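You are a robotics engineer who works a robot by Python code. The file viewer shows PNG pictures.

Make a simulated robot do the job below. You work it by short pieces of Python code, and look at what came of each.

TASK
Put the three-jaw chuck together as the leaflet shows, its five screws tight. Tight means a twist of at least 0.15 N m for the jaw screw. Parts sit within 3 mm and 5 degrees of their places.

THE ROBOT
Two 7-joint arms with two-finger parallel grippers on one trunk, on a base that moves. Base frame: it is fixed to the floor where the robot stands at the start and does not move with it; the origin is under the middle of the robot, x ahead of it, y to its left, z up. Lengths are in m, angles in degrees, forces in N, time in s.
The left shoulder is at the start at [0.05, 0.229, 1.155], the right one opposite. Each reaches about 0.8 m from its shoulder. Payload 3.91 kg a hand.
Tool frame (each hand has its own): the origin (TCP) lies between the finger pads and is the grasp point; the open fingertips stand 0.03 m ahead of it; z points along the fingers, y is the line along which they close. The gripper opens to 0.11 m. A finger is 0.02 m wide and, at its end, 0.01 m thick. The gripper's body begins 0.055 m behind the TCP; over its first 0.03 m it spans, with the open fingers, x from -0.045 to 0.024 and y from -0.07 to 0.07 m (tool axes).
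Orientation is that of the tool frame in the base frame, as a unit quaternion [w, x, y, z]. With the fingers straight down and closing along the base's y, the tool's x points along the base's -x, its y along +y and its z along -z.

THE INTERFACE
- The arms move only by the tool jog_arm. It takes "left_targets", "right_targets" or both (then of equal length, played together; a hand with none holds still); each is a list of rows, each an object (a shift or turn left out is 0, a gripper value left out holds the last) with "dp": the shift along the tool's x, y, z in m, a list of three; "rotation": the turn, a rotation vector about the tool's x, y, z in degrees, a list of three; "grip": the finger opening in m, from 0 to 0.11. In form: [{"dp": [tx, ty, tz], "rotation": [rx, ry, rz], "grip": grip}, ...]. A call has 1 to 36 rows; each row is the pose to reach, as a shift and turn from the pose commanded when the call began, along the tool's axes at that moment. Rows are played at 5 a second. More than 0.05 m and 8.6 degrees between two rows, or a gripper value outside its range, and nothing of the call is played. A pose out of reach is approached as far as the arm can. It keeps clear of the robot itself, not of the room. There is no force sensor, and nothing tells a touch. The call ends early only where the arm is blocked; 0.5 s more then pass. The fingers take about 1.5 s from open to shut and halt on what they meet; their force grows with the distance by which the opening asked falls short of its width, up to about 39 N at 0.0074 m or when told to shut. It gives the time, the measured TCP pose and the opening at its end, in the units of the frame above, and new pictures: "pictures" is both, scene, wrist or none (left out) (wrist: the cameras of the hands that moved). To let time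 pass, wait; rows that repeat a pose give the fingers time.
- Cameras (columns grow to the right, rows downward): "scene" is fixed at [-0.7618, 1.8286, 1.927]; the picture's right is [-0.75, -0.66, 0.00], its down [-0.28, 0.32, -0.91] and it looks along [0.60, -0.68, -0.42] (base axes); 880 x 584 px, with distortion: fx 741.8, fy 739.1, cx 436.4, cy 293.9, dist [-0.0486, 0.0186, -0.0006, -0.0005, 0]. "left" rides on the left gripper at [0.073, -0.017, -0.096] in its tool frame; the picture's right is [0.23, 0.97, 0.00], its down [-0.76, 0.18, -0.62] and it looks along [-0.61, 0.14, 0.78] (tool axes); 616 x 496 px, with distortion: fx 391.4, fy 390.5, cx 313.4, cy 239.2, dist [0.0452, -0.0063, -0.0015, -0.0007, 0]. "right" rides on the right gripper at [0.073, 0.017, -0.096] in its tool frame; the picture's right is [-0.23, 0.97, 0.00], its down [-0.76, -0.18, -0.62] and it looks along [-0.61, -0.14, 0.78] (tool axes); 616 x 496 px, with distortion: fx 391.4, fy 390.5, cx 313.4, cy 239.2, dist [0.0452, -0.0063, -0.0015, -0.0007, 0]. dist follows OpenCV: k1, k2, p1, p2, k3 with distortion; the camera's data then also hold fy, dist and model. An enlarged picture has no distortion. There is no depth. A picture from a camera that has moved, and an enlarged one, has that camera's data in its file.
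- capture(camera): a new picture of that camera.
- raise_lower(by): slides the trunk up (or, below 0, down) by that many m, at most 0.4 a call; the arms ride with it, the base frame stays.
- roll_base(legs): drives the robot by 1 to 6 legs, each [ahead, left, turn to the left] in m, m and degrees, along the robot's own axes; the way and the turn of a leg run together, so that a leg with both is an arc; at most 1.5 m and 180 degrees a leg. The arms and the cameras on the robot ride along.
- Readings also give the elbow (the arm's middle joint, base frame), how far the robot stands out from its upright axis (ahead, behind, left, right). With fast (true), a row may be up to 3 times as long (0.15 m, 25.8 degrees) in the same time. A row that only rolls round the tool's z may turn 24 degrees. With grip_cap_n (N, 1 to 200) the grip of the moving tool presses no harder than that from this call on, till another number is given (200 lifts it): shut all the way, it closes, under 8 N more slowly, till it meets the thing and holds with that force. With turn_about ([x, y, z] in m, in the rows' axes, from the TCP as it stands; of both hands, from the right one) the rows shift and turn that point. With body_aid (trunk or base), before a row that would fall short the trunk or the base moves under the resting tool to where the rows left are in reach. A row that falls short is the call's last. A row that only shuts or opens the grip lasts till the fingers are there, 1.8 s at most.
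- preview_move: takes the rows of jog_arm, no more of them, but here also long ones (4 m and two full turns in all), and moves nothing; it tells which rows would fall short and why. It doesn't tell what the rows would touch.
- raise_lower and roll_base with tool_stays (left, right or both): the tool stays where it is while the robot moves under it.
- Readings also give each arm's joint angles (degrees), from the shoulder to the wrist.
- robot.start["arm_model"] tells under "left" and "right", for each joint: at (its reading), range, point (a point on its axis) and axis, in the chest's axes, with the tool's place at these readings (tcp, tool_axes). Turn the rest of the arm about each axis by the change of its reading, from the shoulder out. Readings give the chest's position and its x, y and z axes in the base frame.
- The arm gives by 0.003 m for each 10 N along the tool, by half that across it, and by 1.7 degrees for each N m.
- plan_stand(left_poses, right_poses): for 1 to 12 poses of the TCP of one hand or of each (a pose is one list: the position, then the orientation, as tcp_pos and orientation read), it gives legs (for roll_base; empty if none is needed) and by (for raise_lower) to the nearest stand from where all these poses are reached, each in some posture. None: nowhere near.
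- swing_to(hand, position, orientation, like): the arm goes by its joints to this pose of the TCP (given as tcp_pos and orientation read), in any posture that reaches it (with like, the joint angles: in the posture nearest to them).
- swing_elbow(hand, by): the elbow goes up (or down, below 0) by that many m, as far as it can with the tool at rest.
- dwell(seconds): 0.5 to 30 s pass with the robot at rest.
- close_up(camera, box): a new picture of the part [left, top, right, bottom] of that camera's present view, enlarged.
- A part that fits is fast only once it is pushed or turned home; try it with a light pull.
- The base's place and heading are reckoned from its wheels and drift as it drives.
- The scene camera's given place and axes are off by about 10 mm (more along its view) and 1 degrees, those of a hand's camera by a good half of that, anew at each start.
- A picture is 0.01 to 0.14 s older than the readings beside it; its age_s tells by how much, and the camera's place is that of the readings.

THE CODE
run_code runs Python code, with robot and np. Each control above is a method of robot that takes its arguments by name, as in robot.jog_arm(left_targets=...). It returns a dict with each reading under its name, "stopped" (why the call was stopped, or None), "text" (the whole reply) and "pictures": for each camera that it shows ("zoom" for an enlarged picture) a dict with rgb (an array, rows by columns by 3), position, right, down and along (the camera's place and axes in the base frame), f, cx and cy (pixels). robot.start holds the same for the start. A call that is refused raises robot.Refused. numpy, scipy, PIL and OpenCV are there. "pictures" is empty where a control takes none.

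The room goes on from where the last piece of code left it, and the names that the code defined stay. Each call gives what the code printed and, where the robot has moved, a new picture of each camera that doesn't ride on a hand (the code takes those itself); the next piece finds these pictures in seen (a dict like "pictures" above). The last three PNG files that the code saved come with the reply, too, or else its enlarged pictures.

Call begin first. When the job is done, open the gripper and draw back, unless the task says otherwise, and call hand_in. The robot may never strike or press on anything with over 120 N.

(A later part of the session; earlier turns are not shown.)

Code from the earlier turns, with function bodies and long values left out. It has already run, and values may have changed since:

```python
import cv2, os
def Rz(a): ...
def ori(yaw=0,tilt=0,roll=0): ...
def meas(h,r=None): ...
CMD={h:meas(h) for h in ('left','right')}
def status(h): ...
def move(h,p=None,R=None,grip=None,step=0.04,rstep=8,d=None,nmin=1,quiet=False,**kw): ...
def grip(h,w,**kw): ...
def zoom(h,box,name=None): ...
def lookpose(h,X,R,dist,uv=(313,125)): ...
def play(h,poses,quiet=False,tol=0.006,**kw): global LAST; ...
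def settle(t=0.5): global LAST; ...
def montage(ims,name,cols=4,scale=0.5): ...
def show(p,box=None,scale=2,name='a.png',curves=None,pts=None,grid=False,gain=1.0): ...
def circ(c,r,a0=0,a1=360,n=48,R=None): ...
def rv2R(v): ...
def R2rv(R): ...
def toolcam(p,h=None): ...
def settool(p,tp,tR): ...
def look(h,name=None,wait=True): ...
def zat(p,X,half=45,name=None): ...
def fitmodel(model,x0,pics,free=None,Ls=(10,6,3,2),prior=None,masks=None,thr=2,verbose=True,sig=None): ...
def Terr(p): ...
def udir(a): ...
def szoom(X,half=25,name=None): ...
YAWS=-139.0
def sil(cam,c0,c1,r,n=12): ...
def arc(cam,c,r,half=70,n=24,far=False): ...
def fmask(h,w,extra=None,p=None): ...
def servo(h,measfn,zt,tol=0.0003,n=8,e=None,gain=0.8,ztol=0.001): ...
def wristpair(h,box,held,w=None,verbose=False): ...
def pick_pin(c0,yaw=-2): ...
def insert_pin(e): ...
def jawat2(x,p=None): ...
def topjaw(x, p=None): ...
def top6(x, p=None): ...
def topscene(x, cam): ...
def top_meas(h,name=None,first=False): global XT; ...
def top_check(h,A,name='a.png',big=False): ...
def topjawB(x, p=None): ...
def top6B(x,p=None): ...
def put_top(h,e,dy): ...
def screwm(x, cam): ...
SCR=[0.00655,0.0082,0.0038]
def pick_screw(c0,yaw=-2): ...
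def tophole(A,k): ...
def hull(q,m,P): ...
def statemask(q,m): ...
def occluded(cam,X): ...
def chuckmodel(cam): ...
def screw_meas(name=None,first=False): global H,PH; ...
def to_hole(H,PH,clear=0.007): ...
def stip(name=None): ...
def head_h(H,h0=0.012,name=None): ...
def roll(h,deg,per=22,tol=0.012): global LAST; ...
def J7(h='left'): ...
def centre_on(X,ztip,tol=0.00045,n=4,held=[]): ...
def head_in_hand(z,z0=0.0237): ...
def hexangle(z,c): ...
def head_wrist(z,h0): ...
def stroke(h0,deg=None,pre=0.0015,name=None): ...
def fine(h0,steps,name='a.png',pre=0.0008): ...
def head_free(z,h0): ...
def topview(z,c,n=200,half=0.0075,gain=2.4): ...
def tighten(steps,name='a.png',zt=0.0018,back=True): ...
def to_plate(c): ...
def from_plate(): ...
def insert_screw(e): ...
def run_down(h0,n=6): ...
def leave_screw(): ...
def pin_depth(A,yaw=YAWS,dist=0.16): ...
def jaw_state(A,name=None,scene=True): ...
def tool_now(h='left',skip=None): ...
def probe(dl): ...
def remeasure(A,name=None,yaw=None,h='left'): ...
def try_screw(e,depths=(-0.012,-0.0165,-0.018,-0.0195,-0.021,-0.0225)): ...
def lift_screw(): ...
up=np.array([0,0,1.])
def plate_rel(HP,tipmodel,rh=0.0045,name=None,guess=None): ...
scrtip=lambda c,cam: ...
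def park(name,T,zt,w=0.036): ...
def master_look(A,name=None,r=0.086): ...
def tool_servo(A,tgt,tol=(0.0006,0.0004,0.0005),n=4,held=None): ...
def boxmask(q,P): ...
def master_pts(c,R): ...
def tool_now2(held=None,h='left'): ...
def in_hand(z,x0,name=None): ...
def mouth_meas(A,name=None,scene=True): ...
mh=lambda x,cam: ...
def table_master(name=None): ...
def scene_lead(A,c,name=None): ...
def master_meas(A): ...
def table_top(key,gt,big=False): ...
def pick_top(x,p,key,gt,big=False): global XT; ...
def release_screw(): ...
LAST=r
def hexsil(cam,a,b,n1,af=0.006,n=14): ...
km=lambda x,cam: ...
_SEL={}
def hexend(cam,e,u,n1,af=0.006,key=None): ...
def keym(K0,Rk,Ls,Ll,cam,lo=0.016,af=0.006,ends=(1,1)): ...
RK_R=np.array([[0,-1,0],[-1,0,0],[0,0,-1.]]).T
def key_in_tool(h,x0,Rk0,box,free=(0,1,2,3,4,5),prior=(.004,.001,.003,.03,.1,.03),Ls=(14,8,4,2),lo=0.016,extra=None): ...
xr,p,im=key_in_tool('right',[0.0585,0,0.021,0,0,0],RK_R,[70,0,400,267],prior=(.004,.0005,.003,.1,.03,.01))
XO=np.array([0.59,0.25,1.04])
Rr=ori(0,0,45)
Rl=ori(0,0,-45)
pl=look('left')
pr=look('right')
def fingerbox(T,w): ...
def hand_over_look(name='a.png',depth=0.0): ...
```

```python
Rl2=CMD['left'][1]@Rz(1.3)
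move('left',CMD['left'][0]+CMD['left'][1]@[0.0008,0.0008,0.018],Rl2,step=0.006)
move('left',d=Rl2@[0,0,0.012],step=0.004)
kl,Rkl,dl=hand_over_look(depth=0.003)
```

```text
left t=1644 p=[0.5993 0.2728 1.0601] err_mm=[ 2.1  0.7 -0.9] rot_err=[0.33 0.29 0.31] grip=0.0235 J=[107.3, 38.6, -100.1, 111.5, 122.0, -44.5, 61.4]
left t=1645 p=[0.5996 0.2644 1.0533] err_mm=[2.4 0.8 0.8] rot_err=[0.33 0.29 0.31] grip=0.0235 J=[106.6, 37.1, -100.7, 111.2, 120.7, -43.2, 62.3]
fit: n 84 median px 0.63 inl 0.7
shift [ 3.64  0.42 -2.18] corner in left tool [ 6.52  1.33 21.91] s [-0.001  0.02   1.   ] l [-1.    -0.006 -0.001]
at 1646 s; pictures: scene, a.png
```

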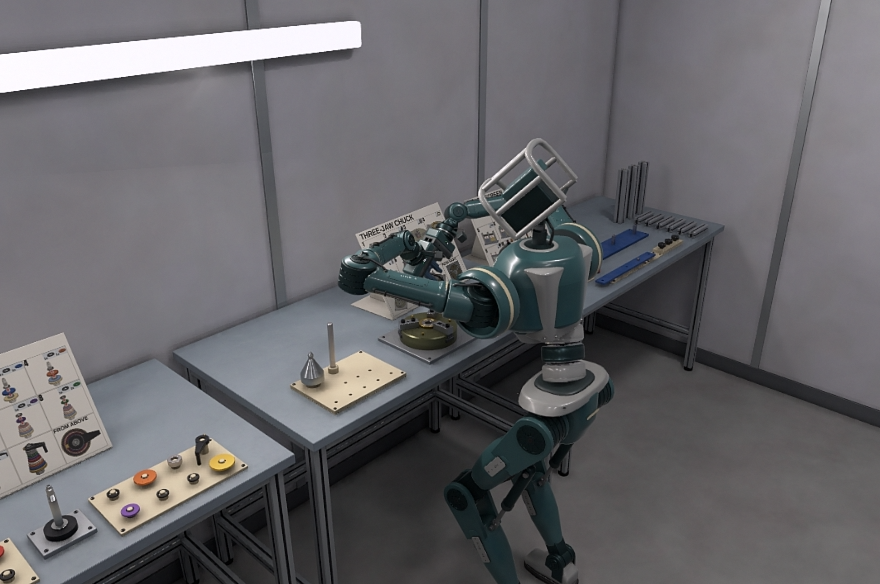

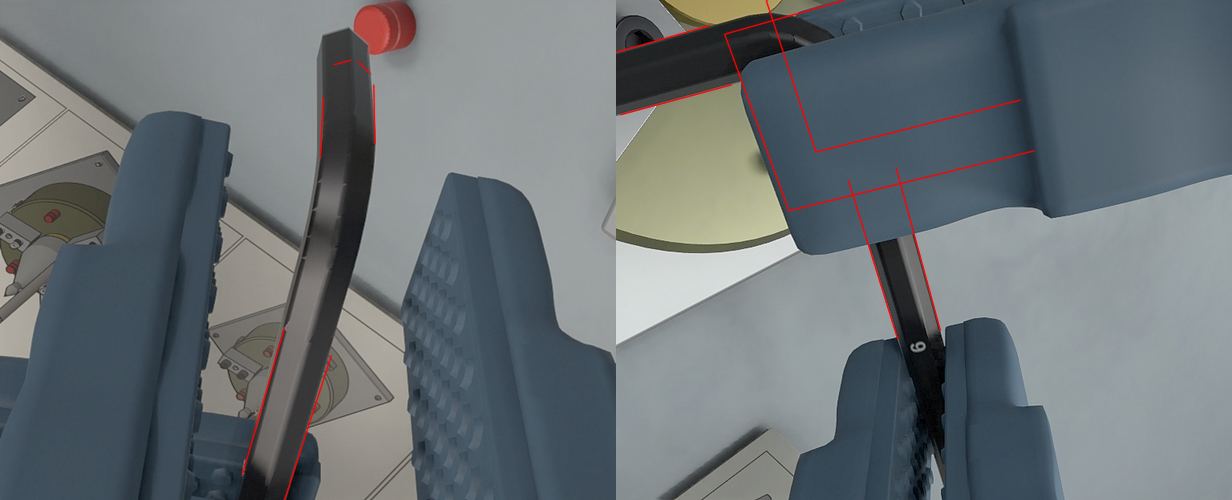

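```python
move('left',d=Rl2@[0.0015,0.0008,0.002],quiet=True)
HO={'left':(CMD['left'][0].copy(),CMD['left'][1].copy()),'right':(CMD['right'][0].copy(),CMD['right'][1].copy())}
grip('left',0.0); print(status('right'))
pl=look('left'); zl=zoom('left',[230,60,410,206]); pr=look('right'); zr=zoom('right',[110,0,410,243])
montage([show(zl,None,1,None,gain=1.5),show(zr,None,1,None,gain=1.5)],'a.png',2,1)
```

```text
left t=1647 p=[0.5961 0.2649 1.0511] err_mm=[0.4 2.1 0.6] rot_err=[ 0.34  0.48 -0.14] grip=0.0053 J=[106.3, 37.1, -100.6, 111.4, 120.7, -43.1, 62.0]
right t=1647 p=[0.6474 0.2337 1.0519] err_mm=[-0.9 -1.3 -2. ] rot_err=[ 0.18 -0.21 -0.09] grip=0.0058 J=[106.0, 42.7, -102.3, 103.5, 129.4, -48.8, 47.9]
at 1648 s; pictures: scene, a.png
```

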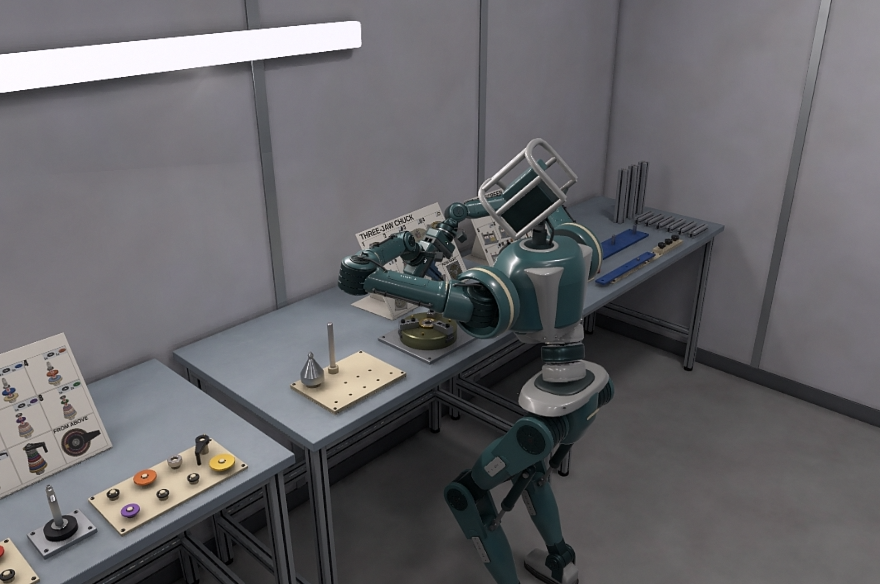

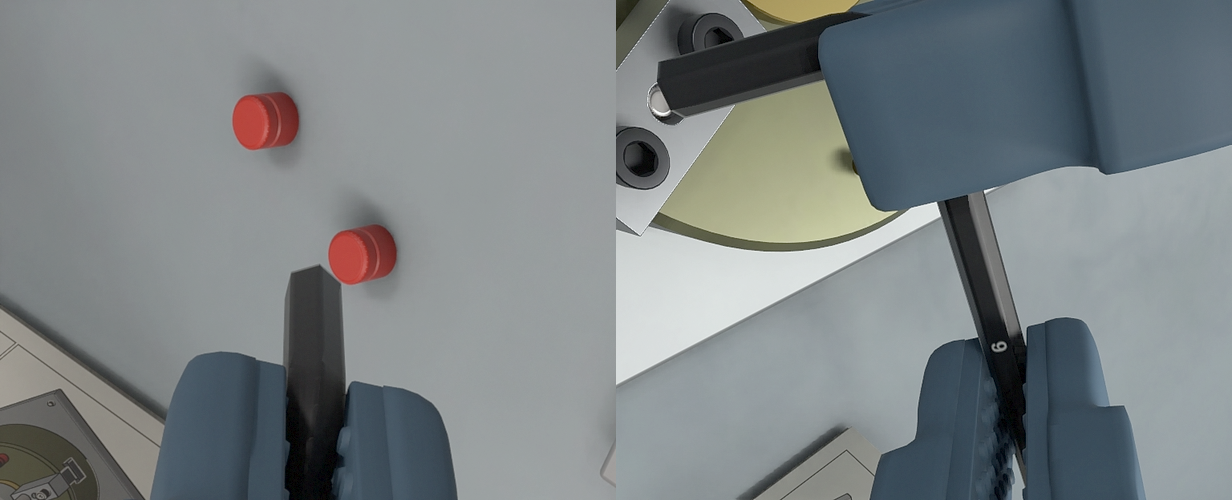

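```python
grip('right',0.024,quiet=True)
move('right',d=-Rr[:,2]*0.035,step=0.008,quiet=True)
pr=look('right'); pl=look('left'); zl=zoom('left',[250,95,380,200]); settool(zl,*pl['T'])
K0=pl['T'][0]+pl['T'][1]@[0.007,0,0.021]; zr=zat(pr,K0+pl['T'][1]@[-0.02,0,0.012],105)
RK_L=np.array([[0,0,1],[-1,0,0],[0,-1,0.]]).T
m=lambda x,cam: keym(pl['T'][0]+pl['T'][1]@np.array(x[:3]),pl['T'][1]@rv2R(x[3:6])@RK_L,0.033,0.0929,cam,af=0.0059,lo=0.022,ends=(1,0))
x0=[0.007,0,0.021,0,0,0]
montage([show(zl,None,1,None,m(x0,zl),gain=1.5),show(zr,None,1,None,m(x0,zr),gain=1.5)],'a.png',2,1)
```

```text
at 1651 s; pictures: scene, a.png
```

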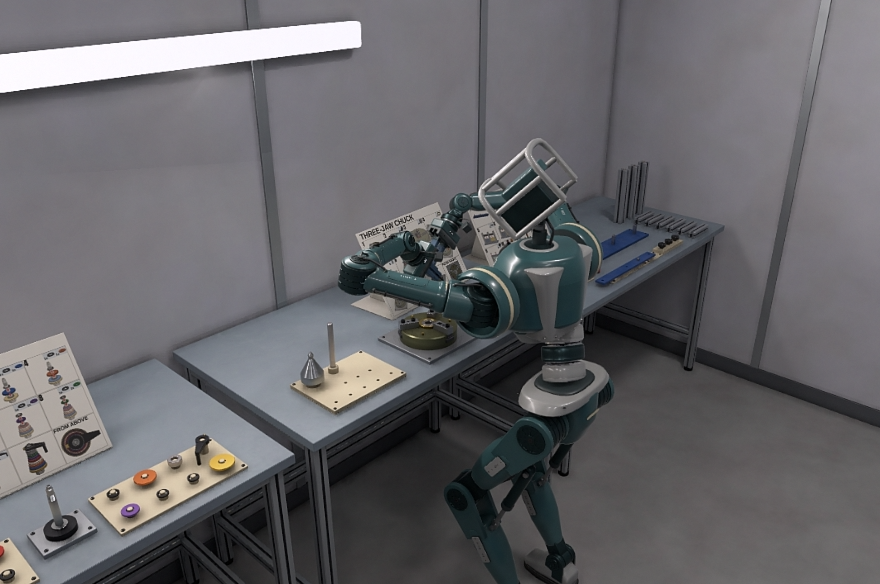

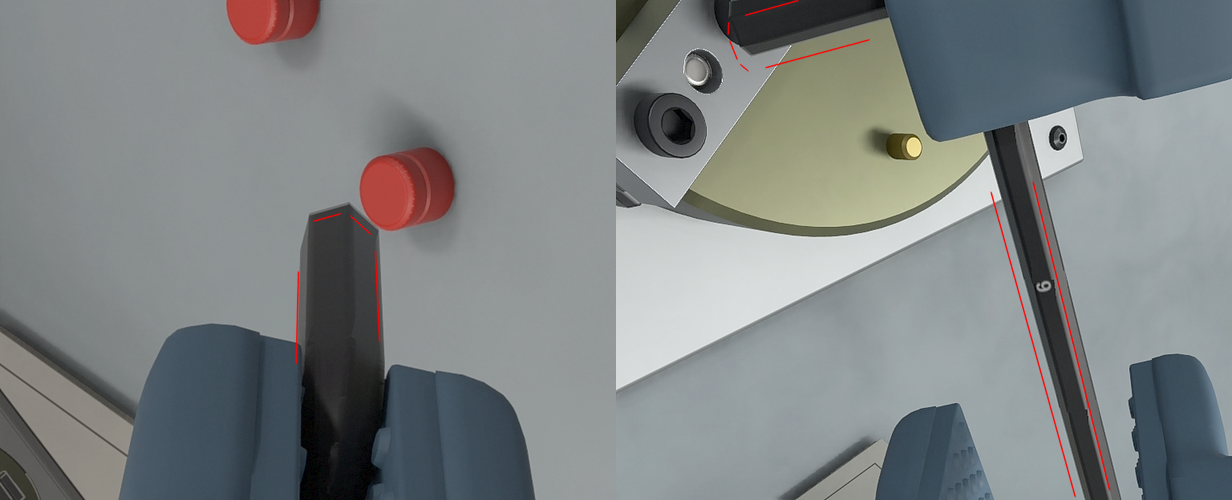

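```python
mm=lambda x,cam: m([x[0],0,x[1],0,x[2],0],cam)
xx=fitmodel(mm,[0.0095,0.0195,0],[zr],Ls=(14,8,4,2),masks=[fmask('right',0.024,None,zr)]); print(xx[:2]*1000,np.degrees(xx[2]))
move('right',d=-Rr[:,2]*0.05,quiet=True); move('right',[0.60,0.0,1.10],ori(0),quiet=True)
move('left',[0.59,0.30,1.06],ori(0),quiet=True); move('left',[0.58,0.32,1.03],ori(YAWS))
PK=np.array([0.0075,0.0002,0.054]); heldK=[[(0.002,0.013),(-0.005,0.005),(0.02,0.056)],[(-0.088,0.012),(-0.005,0.005),(0.016,0.026)]]
HEADS={}; VIEWS={}
def head_look(A,K,dist=0.19):
    Hh=tophole(A,K)+[0,0,0.008]; R=ori(YAWS)
    move('left',lookpose('left',Hh,R,dist,(313,75)),R,quiet=True)
    p,z0=wristpair('left',[220,10,420,172],heldK); z=zat(p,Hh,41)
    hm=lambda x,cam:[circ(x[:3],0.0038,n=30),arc(cam,np.array(x[:3])-[0,0,0.0005],SCR[0],70,20,far=True)]+sil(cam,np.array(x[:3])-[0,0,.001],np.array(x[:3])-[0,0,.007],SCR[0],8)
    x=fitmodel(hm,Hh,[z],free=[0,1],Ls=(14,8,4,2),verbose=False); HEADS[(A,K)]=x; VIEWS[(A,K)]=z
    print(A,K,np.round((x-Hh)*1000,2)); return show(z,(158,100,458,400),1,None,hm(x,z),gain=2)
print(lookpose('left',tophole(60,1)+[0,0,0.008],ori(YAWS),0.19,(313,75)))
```

```text
fit: n 86 median px 0.28 inl 0.93
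[ 9.1967 19.9283] -0.493893670404564
left t=1659 p=[0.5803 0.3206 1.0308] err_mm=[0.3 0.6 0.8] rot_err=[ 0.25 -0.03 -0.25] grip=0.0052 J=[108.5, 24.0, -95.9, 107.0, 106.6, -87.0, -57.9]
[0.5994 0.366  1.0189]
at 1659 s; pictures: scene
```

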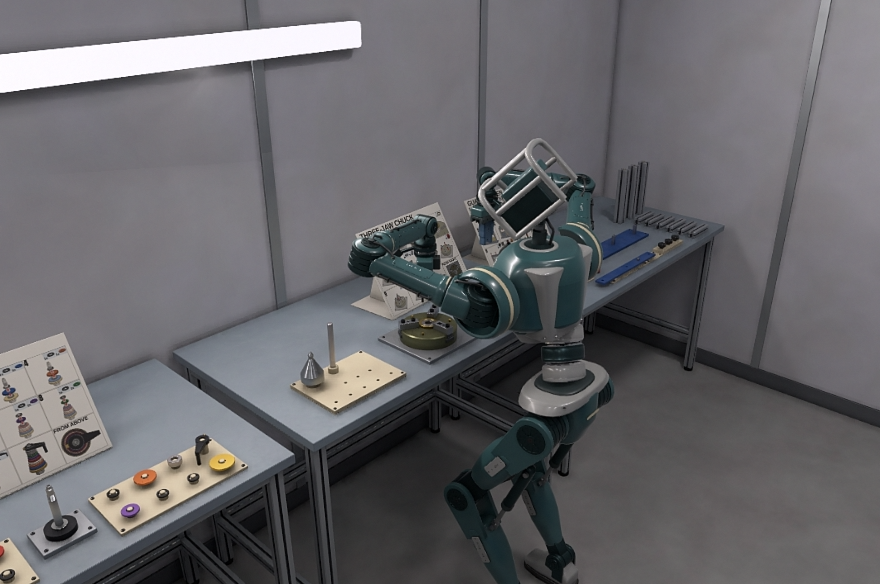

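```python
ORDER=[(60,1),(60,-1),(-60,-1),(-60,1),(180,1)]
ims=[head_look(*k,dist=0.175) for k in ORDER]
def tv(k,n=300,ang=None):
    im=topview(VIEWS[k],HEADS[k]-[0,0,0.0002],n=n,half=0.0055,gain=2.6).copy()
    if ang is not None:
        for a_ in ang+60*np.arange(6):
            d=udir(a_); c=n/2; s_=n/0.011
            cv2.line(im,(int(c-d[1]*0.0039*s_),int(c-d[0]*0.0039*s_)),(int(c-d[1]*0.005*s_),int(c-d[0]*0.005*s_)),(255,0,0),1,cv2.LINE_AA)
    return im
montage(ims+[tv(k) for k in ORDER],'a.png',5,1)
```

```text
60 1 [-0.44  0.55  0.  ]
60 -1 [-0.34  0.35  0.  ]
-60 -1 [-0.83 -0.02  0.  ]
-60 1 [-0.18  0.    0.  ]
180 1 [-0.39  0.33  0.  ]
at 1666 s; pictures: scene, a.png
```

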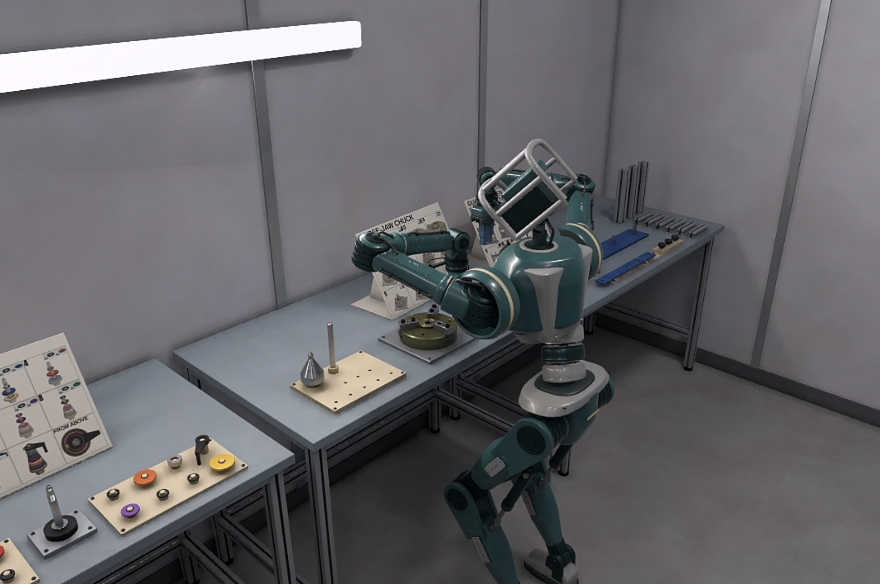

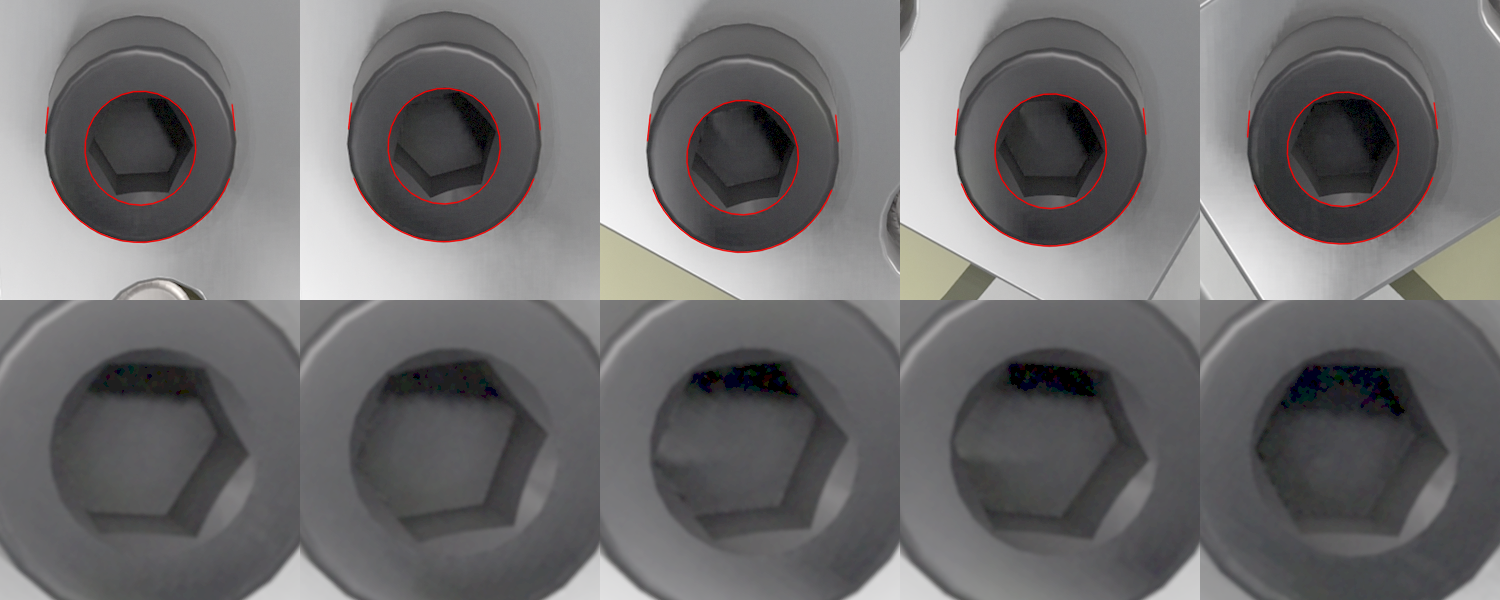

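```python
HEX={(60,1):27.3,(60,-1):39.6,(-60,-1):37.0,(-60,1):25.0,(180,1):28.4}
def tyaw(R): return np.degrees(np.arctan2(-R[1,0],-R[0,0]))
def key_meas(name=None,first=False,fithead=True):
    global PK,HD
    p,z=wristpair('left',[240,50,400,180],heldK); tp,tR=p['T']
    s=szoom(HD+[0,0,0.004],9); fm=cv2.erode(fmask('left',LAST['left_grip_width']-0.0005,None,z),np.ones((13,13),np.uint8))
    c0=tp+tR@PK; u=tR[:,2]; n=tR[:,1]
    def m(x,cam):
        c=np.array(x[:3]); return hexsil(cam,c-0.001*u,c-0.011*u,n,0.0059,12)+hexend(cam,c,u,n,0.0059,'t')
    _SEL.clear()
    xv=fitmodel(m,c0,[s,z],Ls=(12,8,4,2) if first else (5,3,2),masks=[None,fm],prior=[.001,.001,.001] if first else [.0002]*3,verbose=first,thr=1.5)
    if first: PK=tR.T@(xv-tp); print('PK',np.round(PK*1000,2))
    mk=[]
    for q,m0 in ((s,np.zeros(s['rgb'].shape[:2],np.uint8)),(z,fm.copy())):
        hull(q,m0,np.vstack([circ(xv-0.0005*up,.004,n=16),circ(xv+0.03*up,.004,n=16)])); mk.append(m0)
    hm=lambda x,cam: sil(cam,np.array(x[:3])-0.001*up,np.array(x[:3])-0.007*up,SCR[0],10)+[arc(cam,np.array(x[:3])-0.0081*up,SCR[0],70),arc(cam,np.array(x[:3])-0.0004*up,SCR[0]-0.0001,75,24,far=True)]+([circ(x[:3],0.0038,n=30)] if cam.get('hand')!='scene' else [])
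    hx=fitmodel(hm,HD,[s,z],free=[0,1],Ls=(8,4,2),masks=mk,verbose=first,prior=[.0005,.0005,1],thr=1.5) if fithead else HD
    print('rel',np.round((xv-hx)*1000,2),'by wrist',np.round((c0-hx)*1000,2),'head',np.round((hx-HD)*1000,2),'yaw',round(tyaw(tR),2),'rot',Terr(p)[1])
    if name: montage([show(z,(150,170,450,420),2,None,m(xv,z)+hm(hx,z),gain=2),show(s,(290,160,590,410),2,None,m(xv,s)+hm(hx,s),gain=2)],name,2,1)
    if first: HD=hx
    return xv-hx
def key_hover(k,clear=0.007):
    global HD,KEYK,YW
    KEYK=k; HD=HEADS[k].copy(); YW=HEX[k]-180; R=ori(YW); tgt=HD+[0,0,clear]-R@PK
    move('left',[tgt[0],tgt[1],max(CMD['left'][0][2],tgt[2]+0.012)],R,quiet=True); move('left',tgt,step=0.008,quiet=True)
key_hover((60,1)); e=key_meas('a.png',True)
```

```text
fit: n 73 median px 0.23 inl 0.92
PK [ 8.27 -0.15 52.82]
fit: n 137 median px 0.28 inl 0.97
rel [1.57 1.97 7.78] by wrist [1.06 1.31 6.6 ] head [-0.   -0.04  0.  ] yaw -152.36 rot [0.17 0.04 0.34]
at 1669 s; pictures: scene, a.png
```

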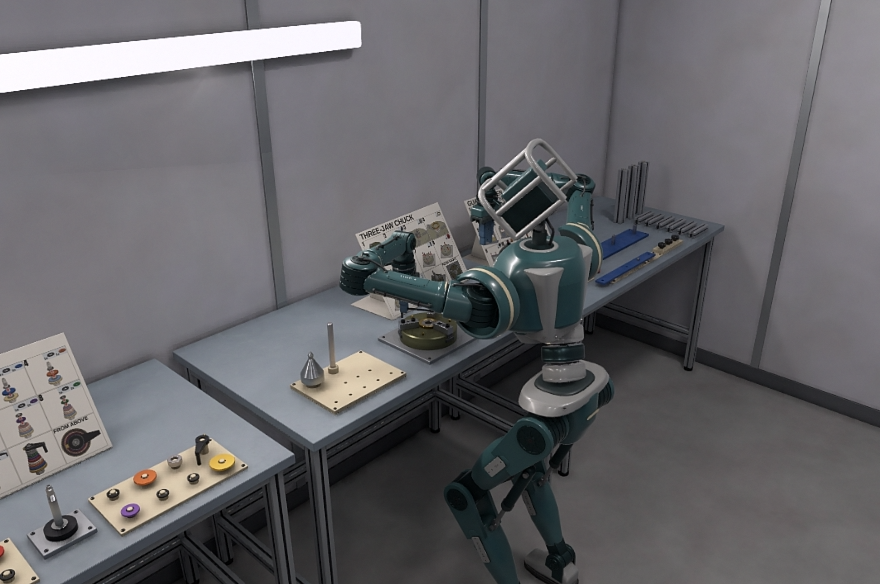

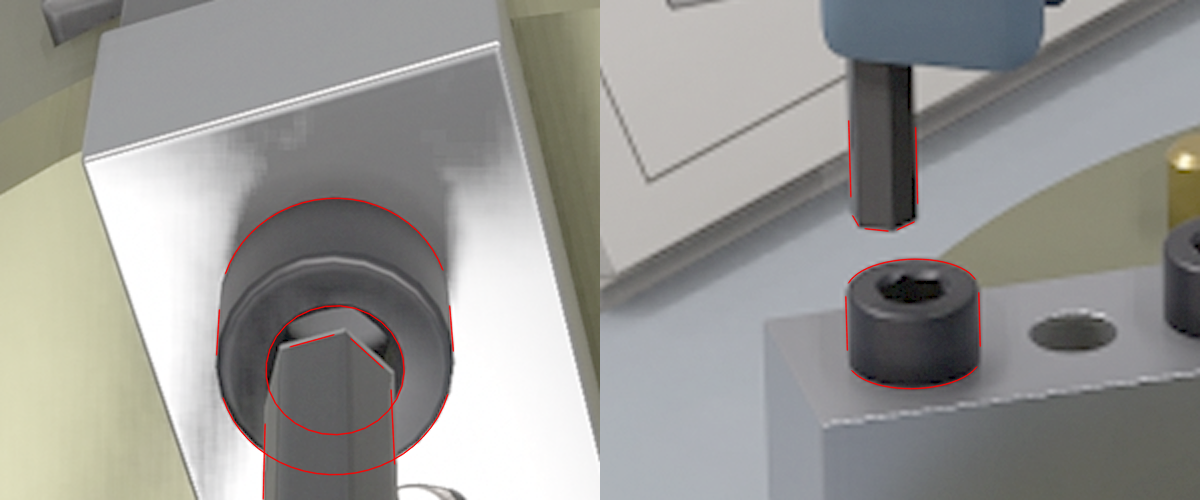

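```python
def ktip(quiet=False):
    p,z=wristpair('left',[240,70,400,200],heldK); c=p['T'][0]+p['T'][1]@PK
    if not quiet: print('tip',np.round((c-HD)*1000,2),'err',*Terr(p))
    return c-HD,p,z
e=servo('left',key_meas,0.0018,e=e,tol=0.00035,n=8,ztol=0.0008)
zc=e[2]; t=e
for d_ in (-0.001,-0.0025,-0.004,-0.0055):
    move('left',d=[-t[0]*.5,-t[1]*.5,d_-zc],step=0.001,quiet=True,tol=0.012); zc=d_; print(d_,end=' '); t,p,z=ktip()
    if t[2]-d_>0.002: break
montage([show(z,(150,170,450,420),2,None,gain=2),show(szoom(HD+[0,0,0.004],9),(290,160,590,410),2,None,gain=2)],'a.png',2,1)
```

```text
rel [ 0.89 -0.19  2.15] by wrist [ 0.77 -0.07  2.19] head [0.   0.03 0.  ] yaw -152.36 rot [0.17 0.05 0.34]
rel [-0.6   0.05  1.79] by wrist [-0.62  0.03  2.1 ] head [0.02 0.04 0.  ] yaw -152.33 rot [0.15 0.1  0.37]
rel [-0.65 -0.01  1.81] by wrist [-0.65 -0.01  2.09] head [0.03 0.04 0.  ] yaw -152.35 rot [0.15 0.1  0.35]
rel [0.07 0.71 1.81] by wrist [0.08 0.68 1.81] head [0.02 0.03 0.  ] yaw -152.34 rot [0.15 0.06 0.36]
rel [ 0.97 -0.14  1.56] by wrist [ 0.79 -0.08  1.91] head [-0.01 -0.02  0.  ] yaw -152.34 rot [0.23 0.09 0.36]
rel [-0.58  0.12  1.53] by wrist [-0.65  0.04  1.7 ] head [0.02 0.04 0.  ] yaw -152.32 rot [0.16 0.04 0.38]
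rel [-0.52 -0.04  1.37] by wrist [-0.68  0.01  1.68] head [0.02 0.04 0.  ] yaw -152.34 rot [0.16 0.05 0.36]
rel [0.12 0.77 1.45] by wrist [0.1  0.66 1.71] head [-0.01  0.01  0.  ] yaw -152.32 rot [0.17 0.06 0.38]
-0.001 tip [-0.18  0.19 -0.8 ] err [ 0.66  2.05 -0.55] [0.15 0.06 0.35]
-0.0025 tip [-0.29 -0.02 -2.32] err [ 0.45  1.89 -0.58] [0.21 0.04 0.33]
-0.004 tip [-0.32 -0.1  -3.78] err [ 0.29  1.86 -0.53] [ 0.19  0.09 -0.06]
-0.0055 tip [-0.32 -0.09 -4.56] err [0.09 1.86 0.19] [ 0.14  0.05 -0.08]
at 1681 s; pictures: scene, a.png
```

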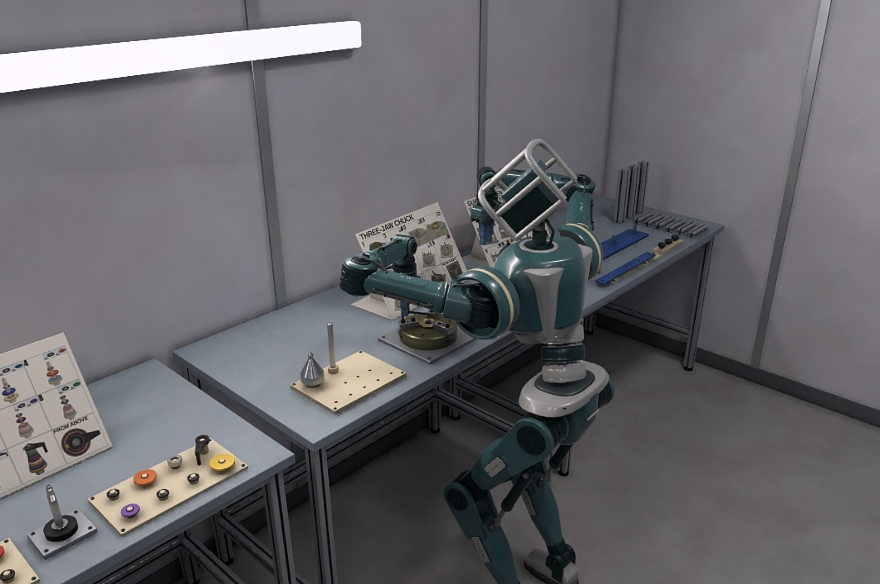

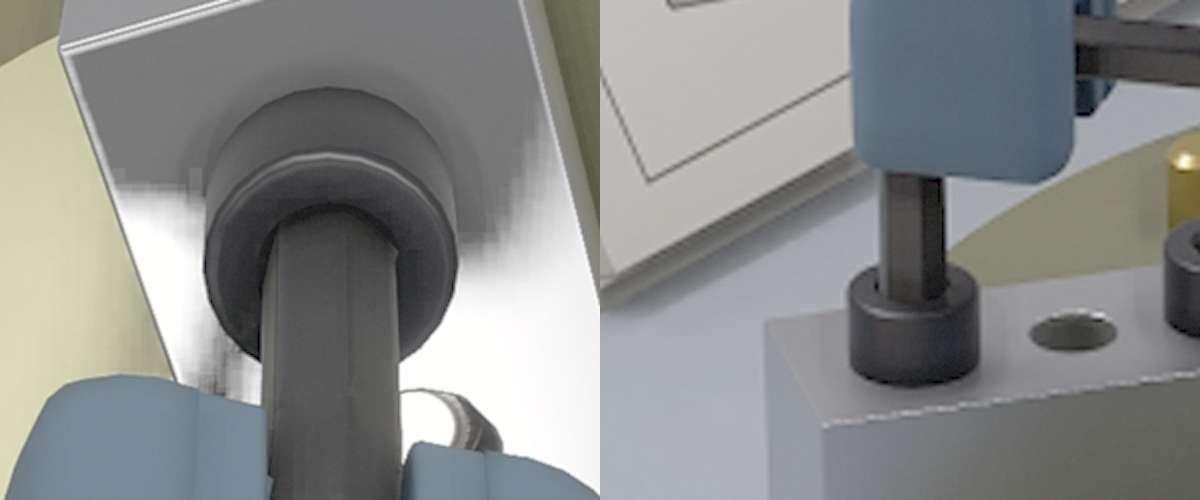

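```python
def key_turn(a,step=3):
    p0,R0_=CMD['left']; c=p0+R0_@PK; n=max(1,int(np.ceil(abs(a)/step)))
    poses=[(c+Rz(-a*i/n)@(p0-c),Rz(-a*i/n)@R0_,None) for i in range(1,n+1)]
    play('left',poses,quiet=True,tol=0.012)
def key_state(tot):
    t,p,z=ktip(True); er=Terr(p); pm,Rm=meas('left'); rep=np.degrees(R2rv(Rm@CMD['left'][1].T))
    print(f"turned {tot:5.1f} yaw {tyaw(p['T'][1]):7.2f} twist {er[1][2]:5.2f} reported {rep[2]:5.2f} tilt {er[1][:2]} tip {np.round(t*1000,2)} w {LAST['left_grip_width']}")
    return er[1][2],t,z
tot=0; tw0,t,z=key_state(0); ims=[show(z,(150,170,450,420),1,None,gain=2)]
for i in range(10):
    key_turn(2); tot+=2; tw,t,z=key_state(tot); ims.append(show(z,(150,170,450,420),1,None,gain=2))
    if tw-tw0>0.75: break
montage(ims,'a.png',4,1)
```

```text
turned   0.0 yaw -152.79 twist -0.09 reported -0.12 tilt [0.13 0.05] tip [-0.31 -0.1  -4.61] w 0.0052
turned   2.0 yaw -154.62 twist  0.08 reported  0.13 tilt [0.09 0.15] tip [-0.21 -0.2  -4.89] w 0.0052
turned   4.0 yaw -156.62 twist  0.08 reported  0.13 tilt [0.31 0.01] tip [-0.14 -0.12 -4.89] w 0.0052
turned   6.0 yaw -158.54 twist  0.16 reported  0.13 tilt [0.22 0.1 ] tip [-0.01 -0.21 -4.69] w 0.0052
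turned   8.0 yaw -160.16 twist  0.54 reported  0.40 tilt [0.18 0.03] tip [ 0.24 -0.31 -4.68] w 0.0053
turned  10.0 yaw -161.87 twist  0.83 reported  0.76 tilt [0.37 0.  ] tip [ 0.11 -0.18 -4.61] w 0.0055
at 1686 s; pictures: scene, a.png
```

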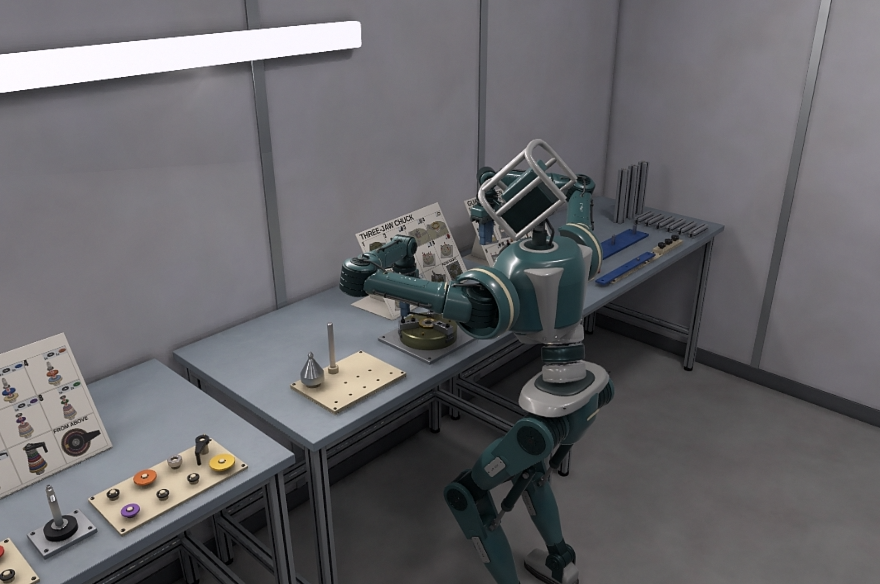

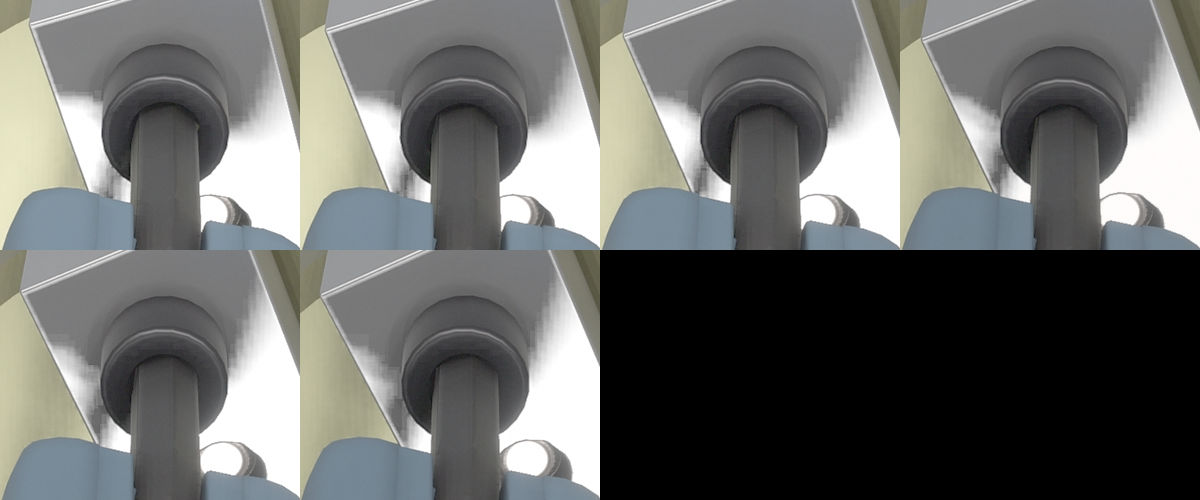

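```python
key_turn(1); tot+=1; robot.dwell(seconds=1.0); tw,t,z=key_state(tot)
key_turn(-6,2); tot-=6; tw,t,z=key_state(tot)
move('left',d=[0,0,0.012],step=0.002,quiet=True,tol=0.012); e=key_meas()
move('left',d=[0,0,0.012],step=0.006,quiet=True)
old=tv((60,1),ang=27.3); im=head_look(60,1,dist=0.175); montage([old,tv((60,1),ang=27.3)],'a.png',2,1.5)
```

```text
turned  11.0 yaw -163.72 twist -0.02 reported -0.09 tilt [0.36 0.09] tip [ 0.19 -0.27 -4.7 ] w 0.0055
turned   5.0 yaw -157.83 twist -0.13 reported -0.15 tilt [0.39 0.09] tip [ 0.15 -0.14 -4.75] w 0.0052
rel [-0.27  0.15  6.25] by wrist [-0.38  0.2   6.41] head [ 0.37 -0.24  0.  ] yaw -157.77 rot [ 0.4   0.13 -0.07]
60 1 [-0.23  0.34  0.  ]
at 1694 s; pictures: scene, a.png
```

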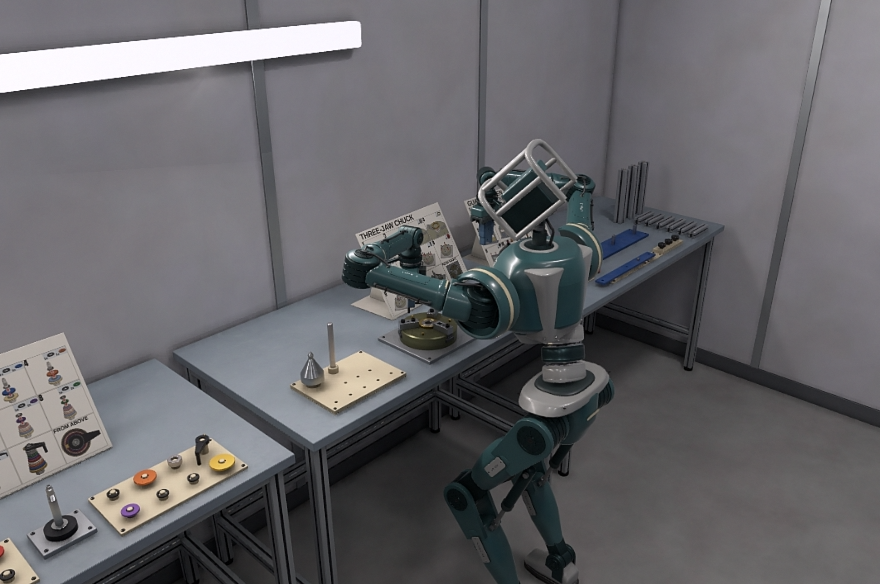

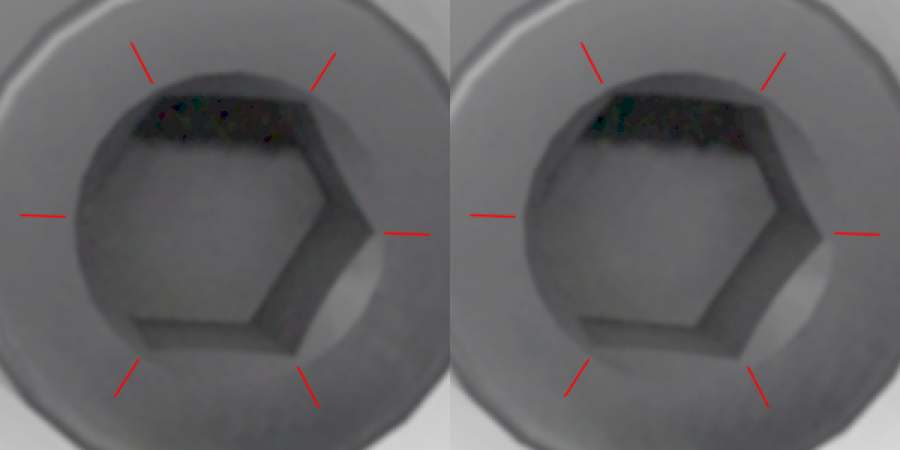

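```python
def key_in(k,name=None):
    key_hover(k); e=key_meas(name,True)
    e=servo('left',key_meas,0.0018,e=e,tol=0.00075,n=5,ztol=0.0009,gain=0.6)
    zc=e[2]; t=e
    for d_ in (-0.001,-0.0025,-0.004,-0.0055):
        move('left',d=[-t[0]*.5,-t[1]*.5,d_-zc],step=0.001,quiet=True,tol=0.012); zc=d_; print(d_,end=' '); t,p,z=ktip()
        if t[2]-d_>0.002: break
    return t
HEX[(60,1)]=25.0
t=key_in((60,1)); assert t[2]<-0.0038
tot=0; tw0,t,z=key_state(0); w0=LAST['left_grip_width']; ims=[]
key_turn(4); tot=4
for i in range(10):
    key_turn(2); tot+=2; tw,t,z=key_state(tot); ims.append(show(z,(150,170,450,420),1,None,gain=2))
    if LAST['left_grip_width']-w0>0.00075 or tw>1.6: break
LAST=robot.dwell(seconds=1.0); key_state(tot)
montage(ims,'a.png',4,1)
```

```text
fit: n 66 median px 0.27 inl 0.88
PK [ 8.43 -0.03 52.68]
fit: n 139 median px 0.36 inl 0.92
rel [0.62 1.48 6.93] by wrist [0.42 1.51 6.79] head [0.06 0.06 0.  ] yaw -154.59 rot [0.23 0.31 0.41]
rel [-0.21  0.84  1.65] by wrist [-0.16  0.75  1.87] head [ 0.04 -0.07  0.  ] yaw -154.63 rot [0.25 0.33 0.37]
rel [-0.11  0.01  1.44] by wrist [-0.23  0.05  1.74] head [ 0.03 -0.06  0.  ] yaw -154.63 rot [0.25 0.33 0.37]
-0.001 tip [-0.03 -0.06 -0.64] err [ 0.63  1.7  -0.19] [0.3  0.36 0.35]
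-0.0025 tip [-0.11 -0.21 -1.45] err [0.41 1.4  0.48] [0.43 0.22 0.39]
-0.004 tip [-0.12 -0.18 -3.66] err [ 0.45  1.45 -0.2 ] [0.28 0.35 0.36]
-0.0055 tip [-0.12 -0.16 -4.86] err [0.38 1.42 0.09] [0.24 0.33 0.38]
turned   0.0 yaw -154.63 twist  0.37 reported  0.29 tilt [0.24 0.33] tip [-0.11 -0.16 -4.87] w 0.0052
turned   6.0 yaw -160.78 twist  0.22 reported  0.11 tilt [ 0.32 -0.06] tip [ 0.01 -0.15 -4.64] w 0.0052
turned   8.0 yaw -162.33 twist  0.67 reported  0.61 tilt [0.29 0.13] tip [ 0.12 -0.26 -4.64] w 0.0053
turned  10.0 yaw -164.52 twist  0.48 reported  0.40 tilt [0.57 0.36] tip [-0.02 -0.13 -4.65] w 0.0054
turned  12.0 yaw -166.77 twist  0.23 reported  0.21 tilt [0.4  0.15] tip [ 0.05 -0.26 -4.67] w 0.0054
turned  14.0 yaw -168.68 twist  0.32 reported  0.36 tilt [0.29 0.07] tip [ 0.1  -0.3  -4.73] w 0.0054
turned  16.0 yaw -170.60 twist  0.40 reported  0.40 tilt [0.53 0.14] tip [ 0.01 -0.14 -4.62] w 0.0054
turned  18.0 yaw -172.75 twist  0.25 reported  0.22 tilt [0.38 0.3 ] tip [ 0.03 -0.15 -4.71] w 0.0054
turned  20.0 yaw -174.61 twist  0.39 reported  0.39 tilt [0.37 0.02] tip [-0.03 -0.13 -4.7 ] w 0.0055
turned  22.0 yaw -176.63 twist  0.37 reported  0.32 tilt [0.26 0.16] tip [-0.08 -0.07 -4.7 ] w 0.0055
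turned  24.0 yaw -178.63 twist  0.37 reported  0.26 tilt [0.5  0.15] tip [-0.04 -0.1  -4.69] w 0.0055
turned  24.0 yaw -178.68 twist  0.32 reported  0.26 tilt [0.5  0.13] tip [-0.04 -0.11 -4.7 ] w 0.0055
at 1715 s; pictures: scene, a.png
```

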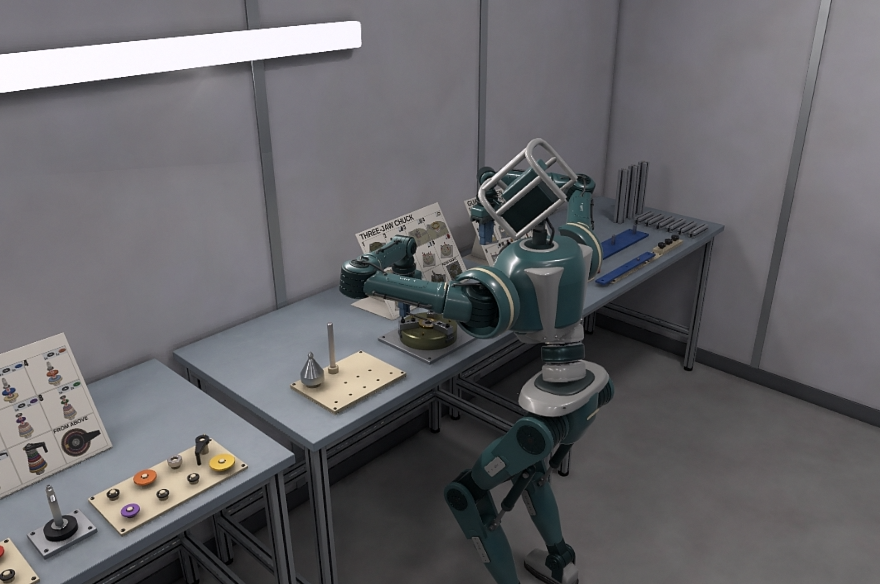

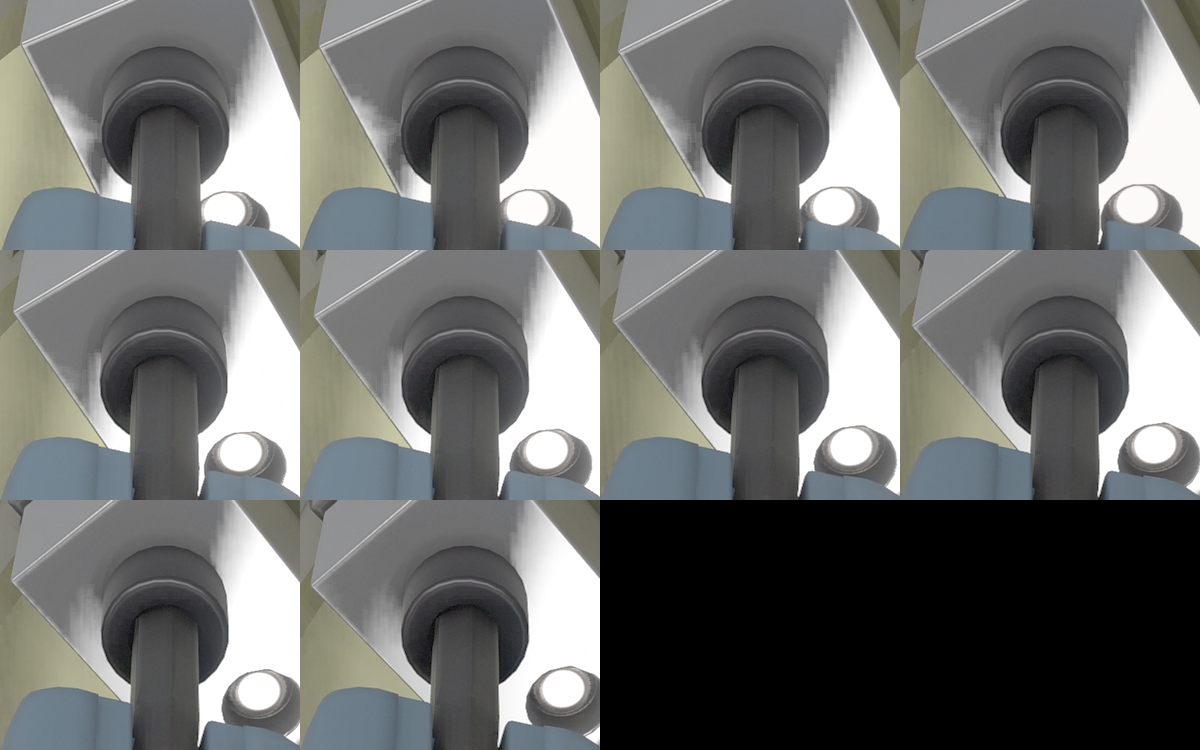

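```python
ims=[]
for i in range(12):
    key_turn(5,2.5); tot+=5; tw,t,z=key_state(tot); ims.append(show(z,(150,170,450,420),1,None,gain=2))
    if LAST['left_grip_width']-w0>0.00075 or tw>1.4: break
montage(ims,'a.png',4,1)
```

```text
turned  29.0 yaw  176.37 twist  0.37 reported  0.33 tilt [ 0.38 -0.04] tip [-0.03 -0.09 -4.6 ] w 0.0055
turned  34.0 yaw  171.21 twist  0.21 reported  0.17 tilt [0.44 0.22] tip [-0.09 -0.06 -4.62] w 0.0055
turned  39.0 yaw  166.20 twist  0.20 reported  0.11 tilt [0.32 0.01] tip [-0.16  0.01 -4.64] w 0.0055
turned  44.0 yaw  161.34 twist  0.34 reported  0.24 tilt [ 0.36 -0.03] tip [-0.06 -0.02 -4.5 ] w 0.0056
turned  49.0 yaw  156.44 twist  0.44 reported  0.35 tilt [0.35 0.25] tip [-0.06 -0.   -4.43] w 0.0056
turned  54.0 yaw  151.20 twist  0.20 reported  0.15 tilt [ 0.31 -0.19] tip [-0.09  0.07 -4.42] w 0.0057
turned  59.0 yaw  146.21 twist  0.21 reported  0.17 tilt [ 0.16 -0.  ] tip [-0.22  0.01 -4.58] w 0.0059
turned  64.0 yaw  141.13 twist  0.13 reported  0.10 tilt [0.04 0.13] tip [-0.2  -0.05 -4.49] w 0.006
at 1725 s; pictures: scene, a.png
```

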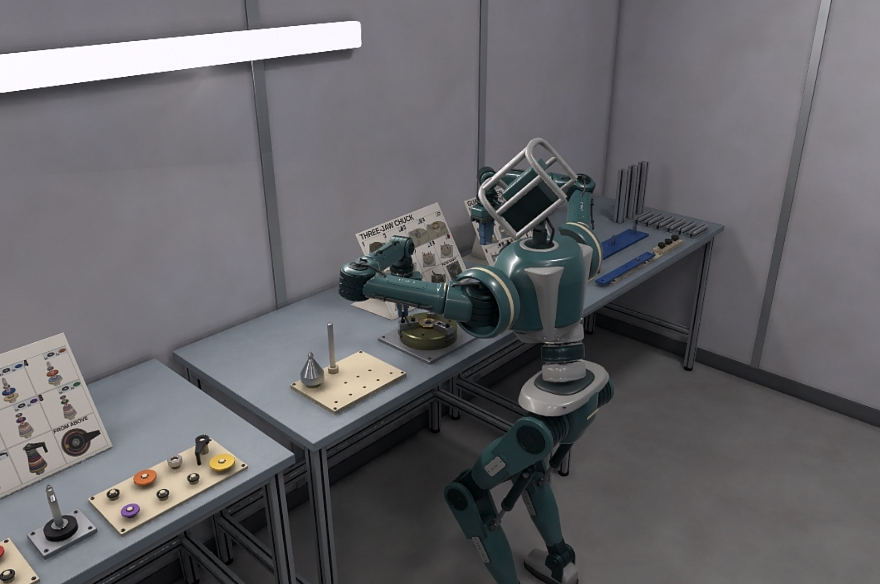

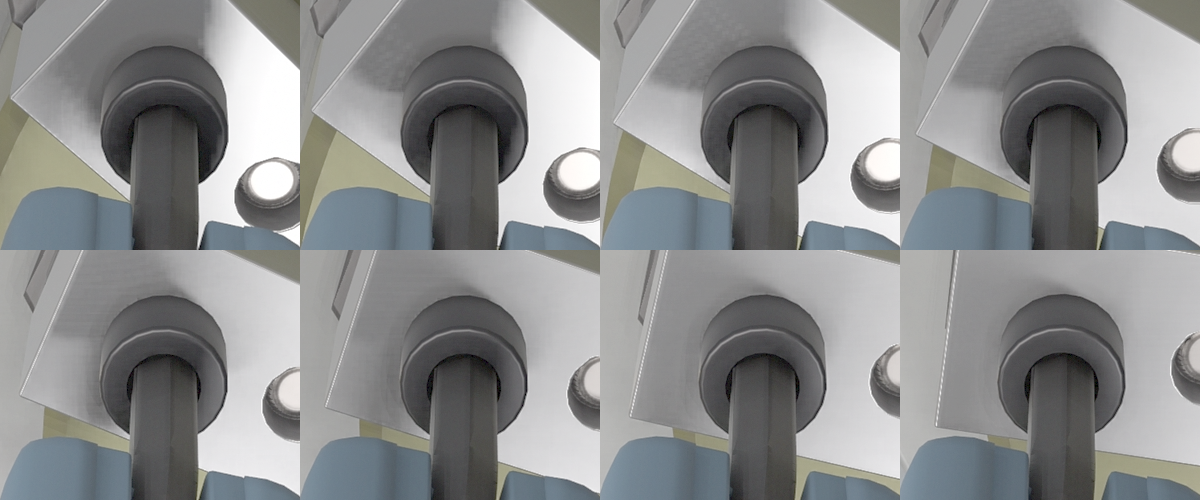

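```python
print(J7()); ims=[]
for i in range(9):
    key_turn(2); tot+=2; tw,t,z=key_state(tot); ims.append(show(z,(150,170,450,420),1,None,gain=2))
    if LAST['left_grip_width']>0.0068 or tw>1.4 or J7()<-157: break
p=look('left'); montage(ims+[cv2.resize(p['rgb'],(310,250))],'a.png',4,1); print(J7())
```

```text
-146.7
turned  66.0 yaw  139.09 twist  0.09 reported  0.14 tilt [ 0.19 -0.16] tip [-0.27 -0.2  -4.46] w 0.0066
turned  68.0 yaw  137.39 twist  0.39 reported  0.44 tilt [-0.04 -0.03] tip [-0.18 -0.3  -4.48] w 0.0072
-150.4
at 1727 s; pictures: scene, a.png
```

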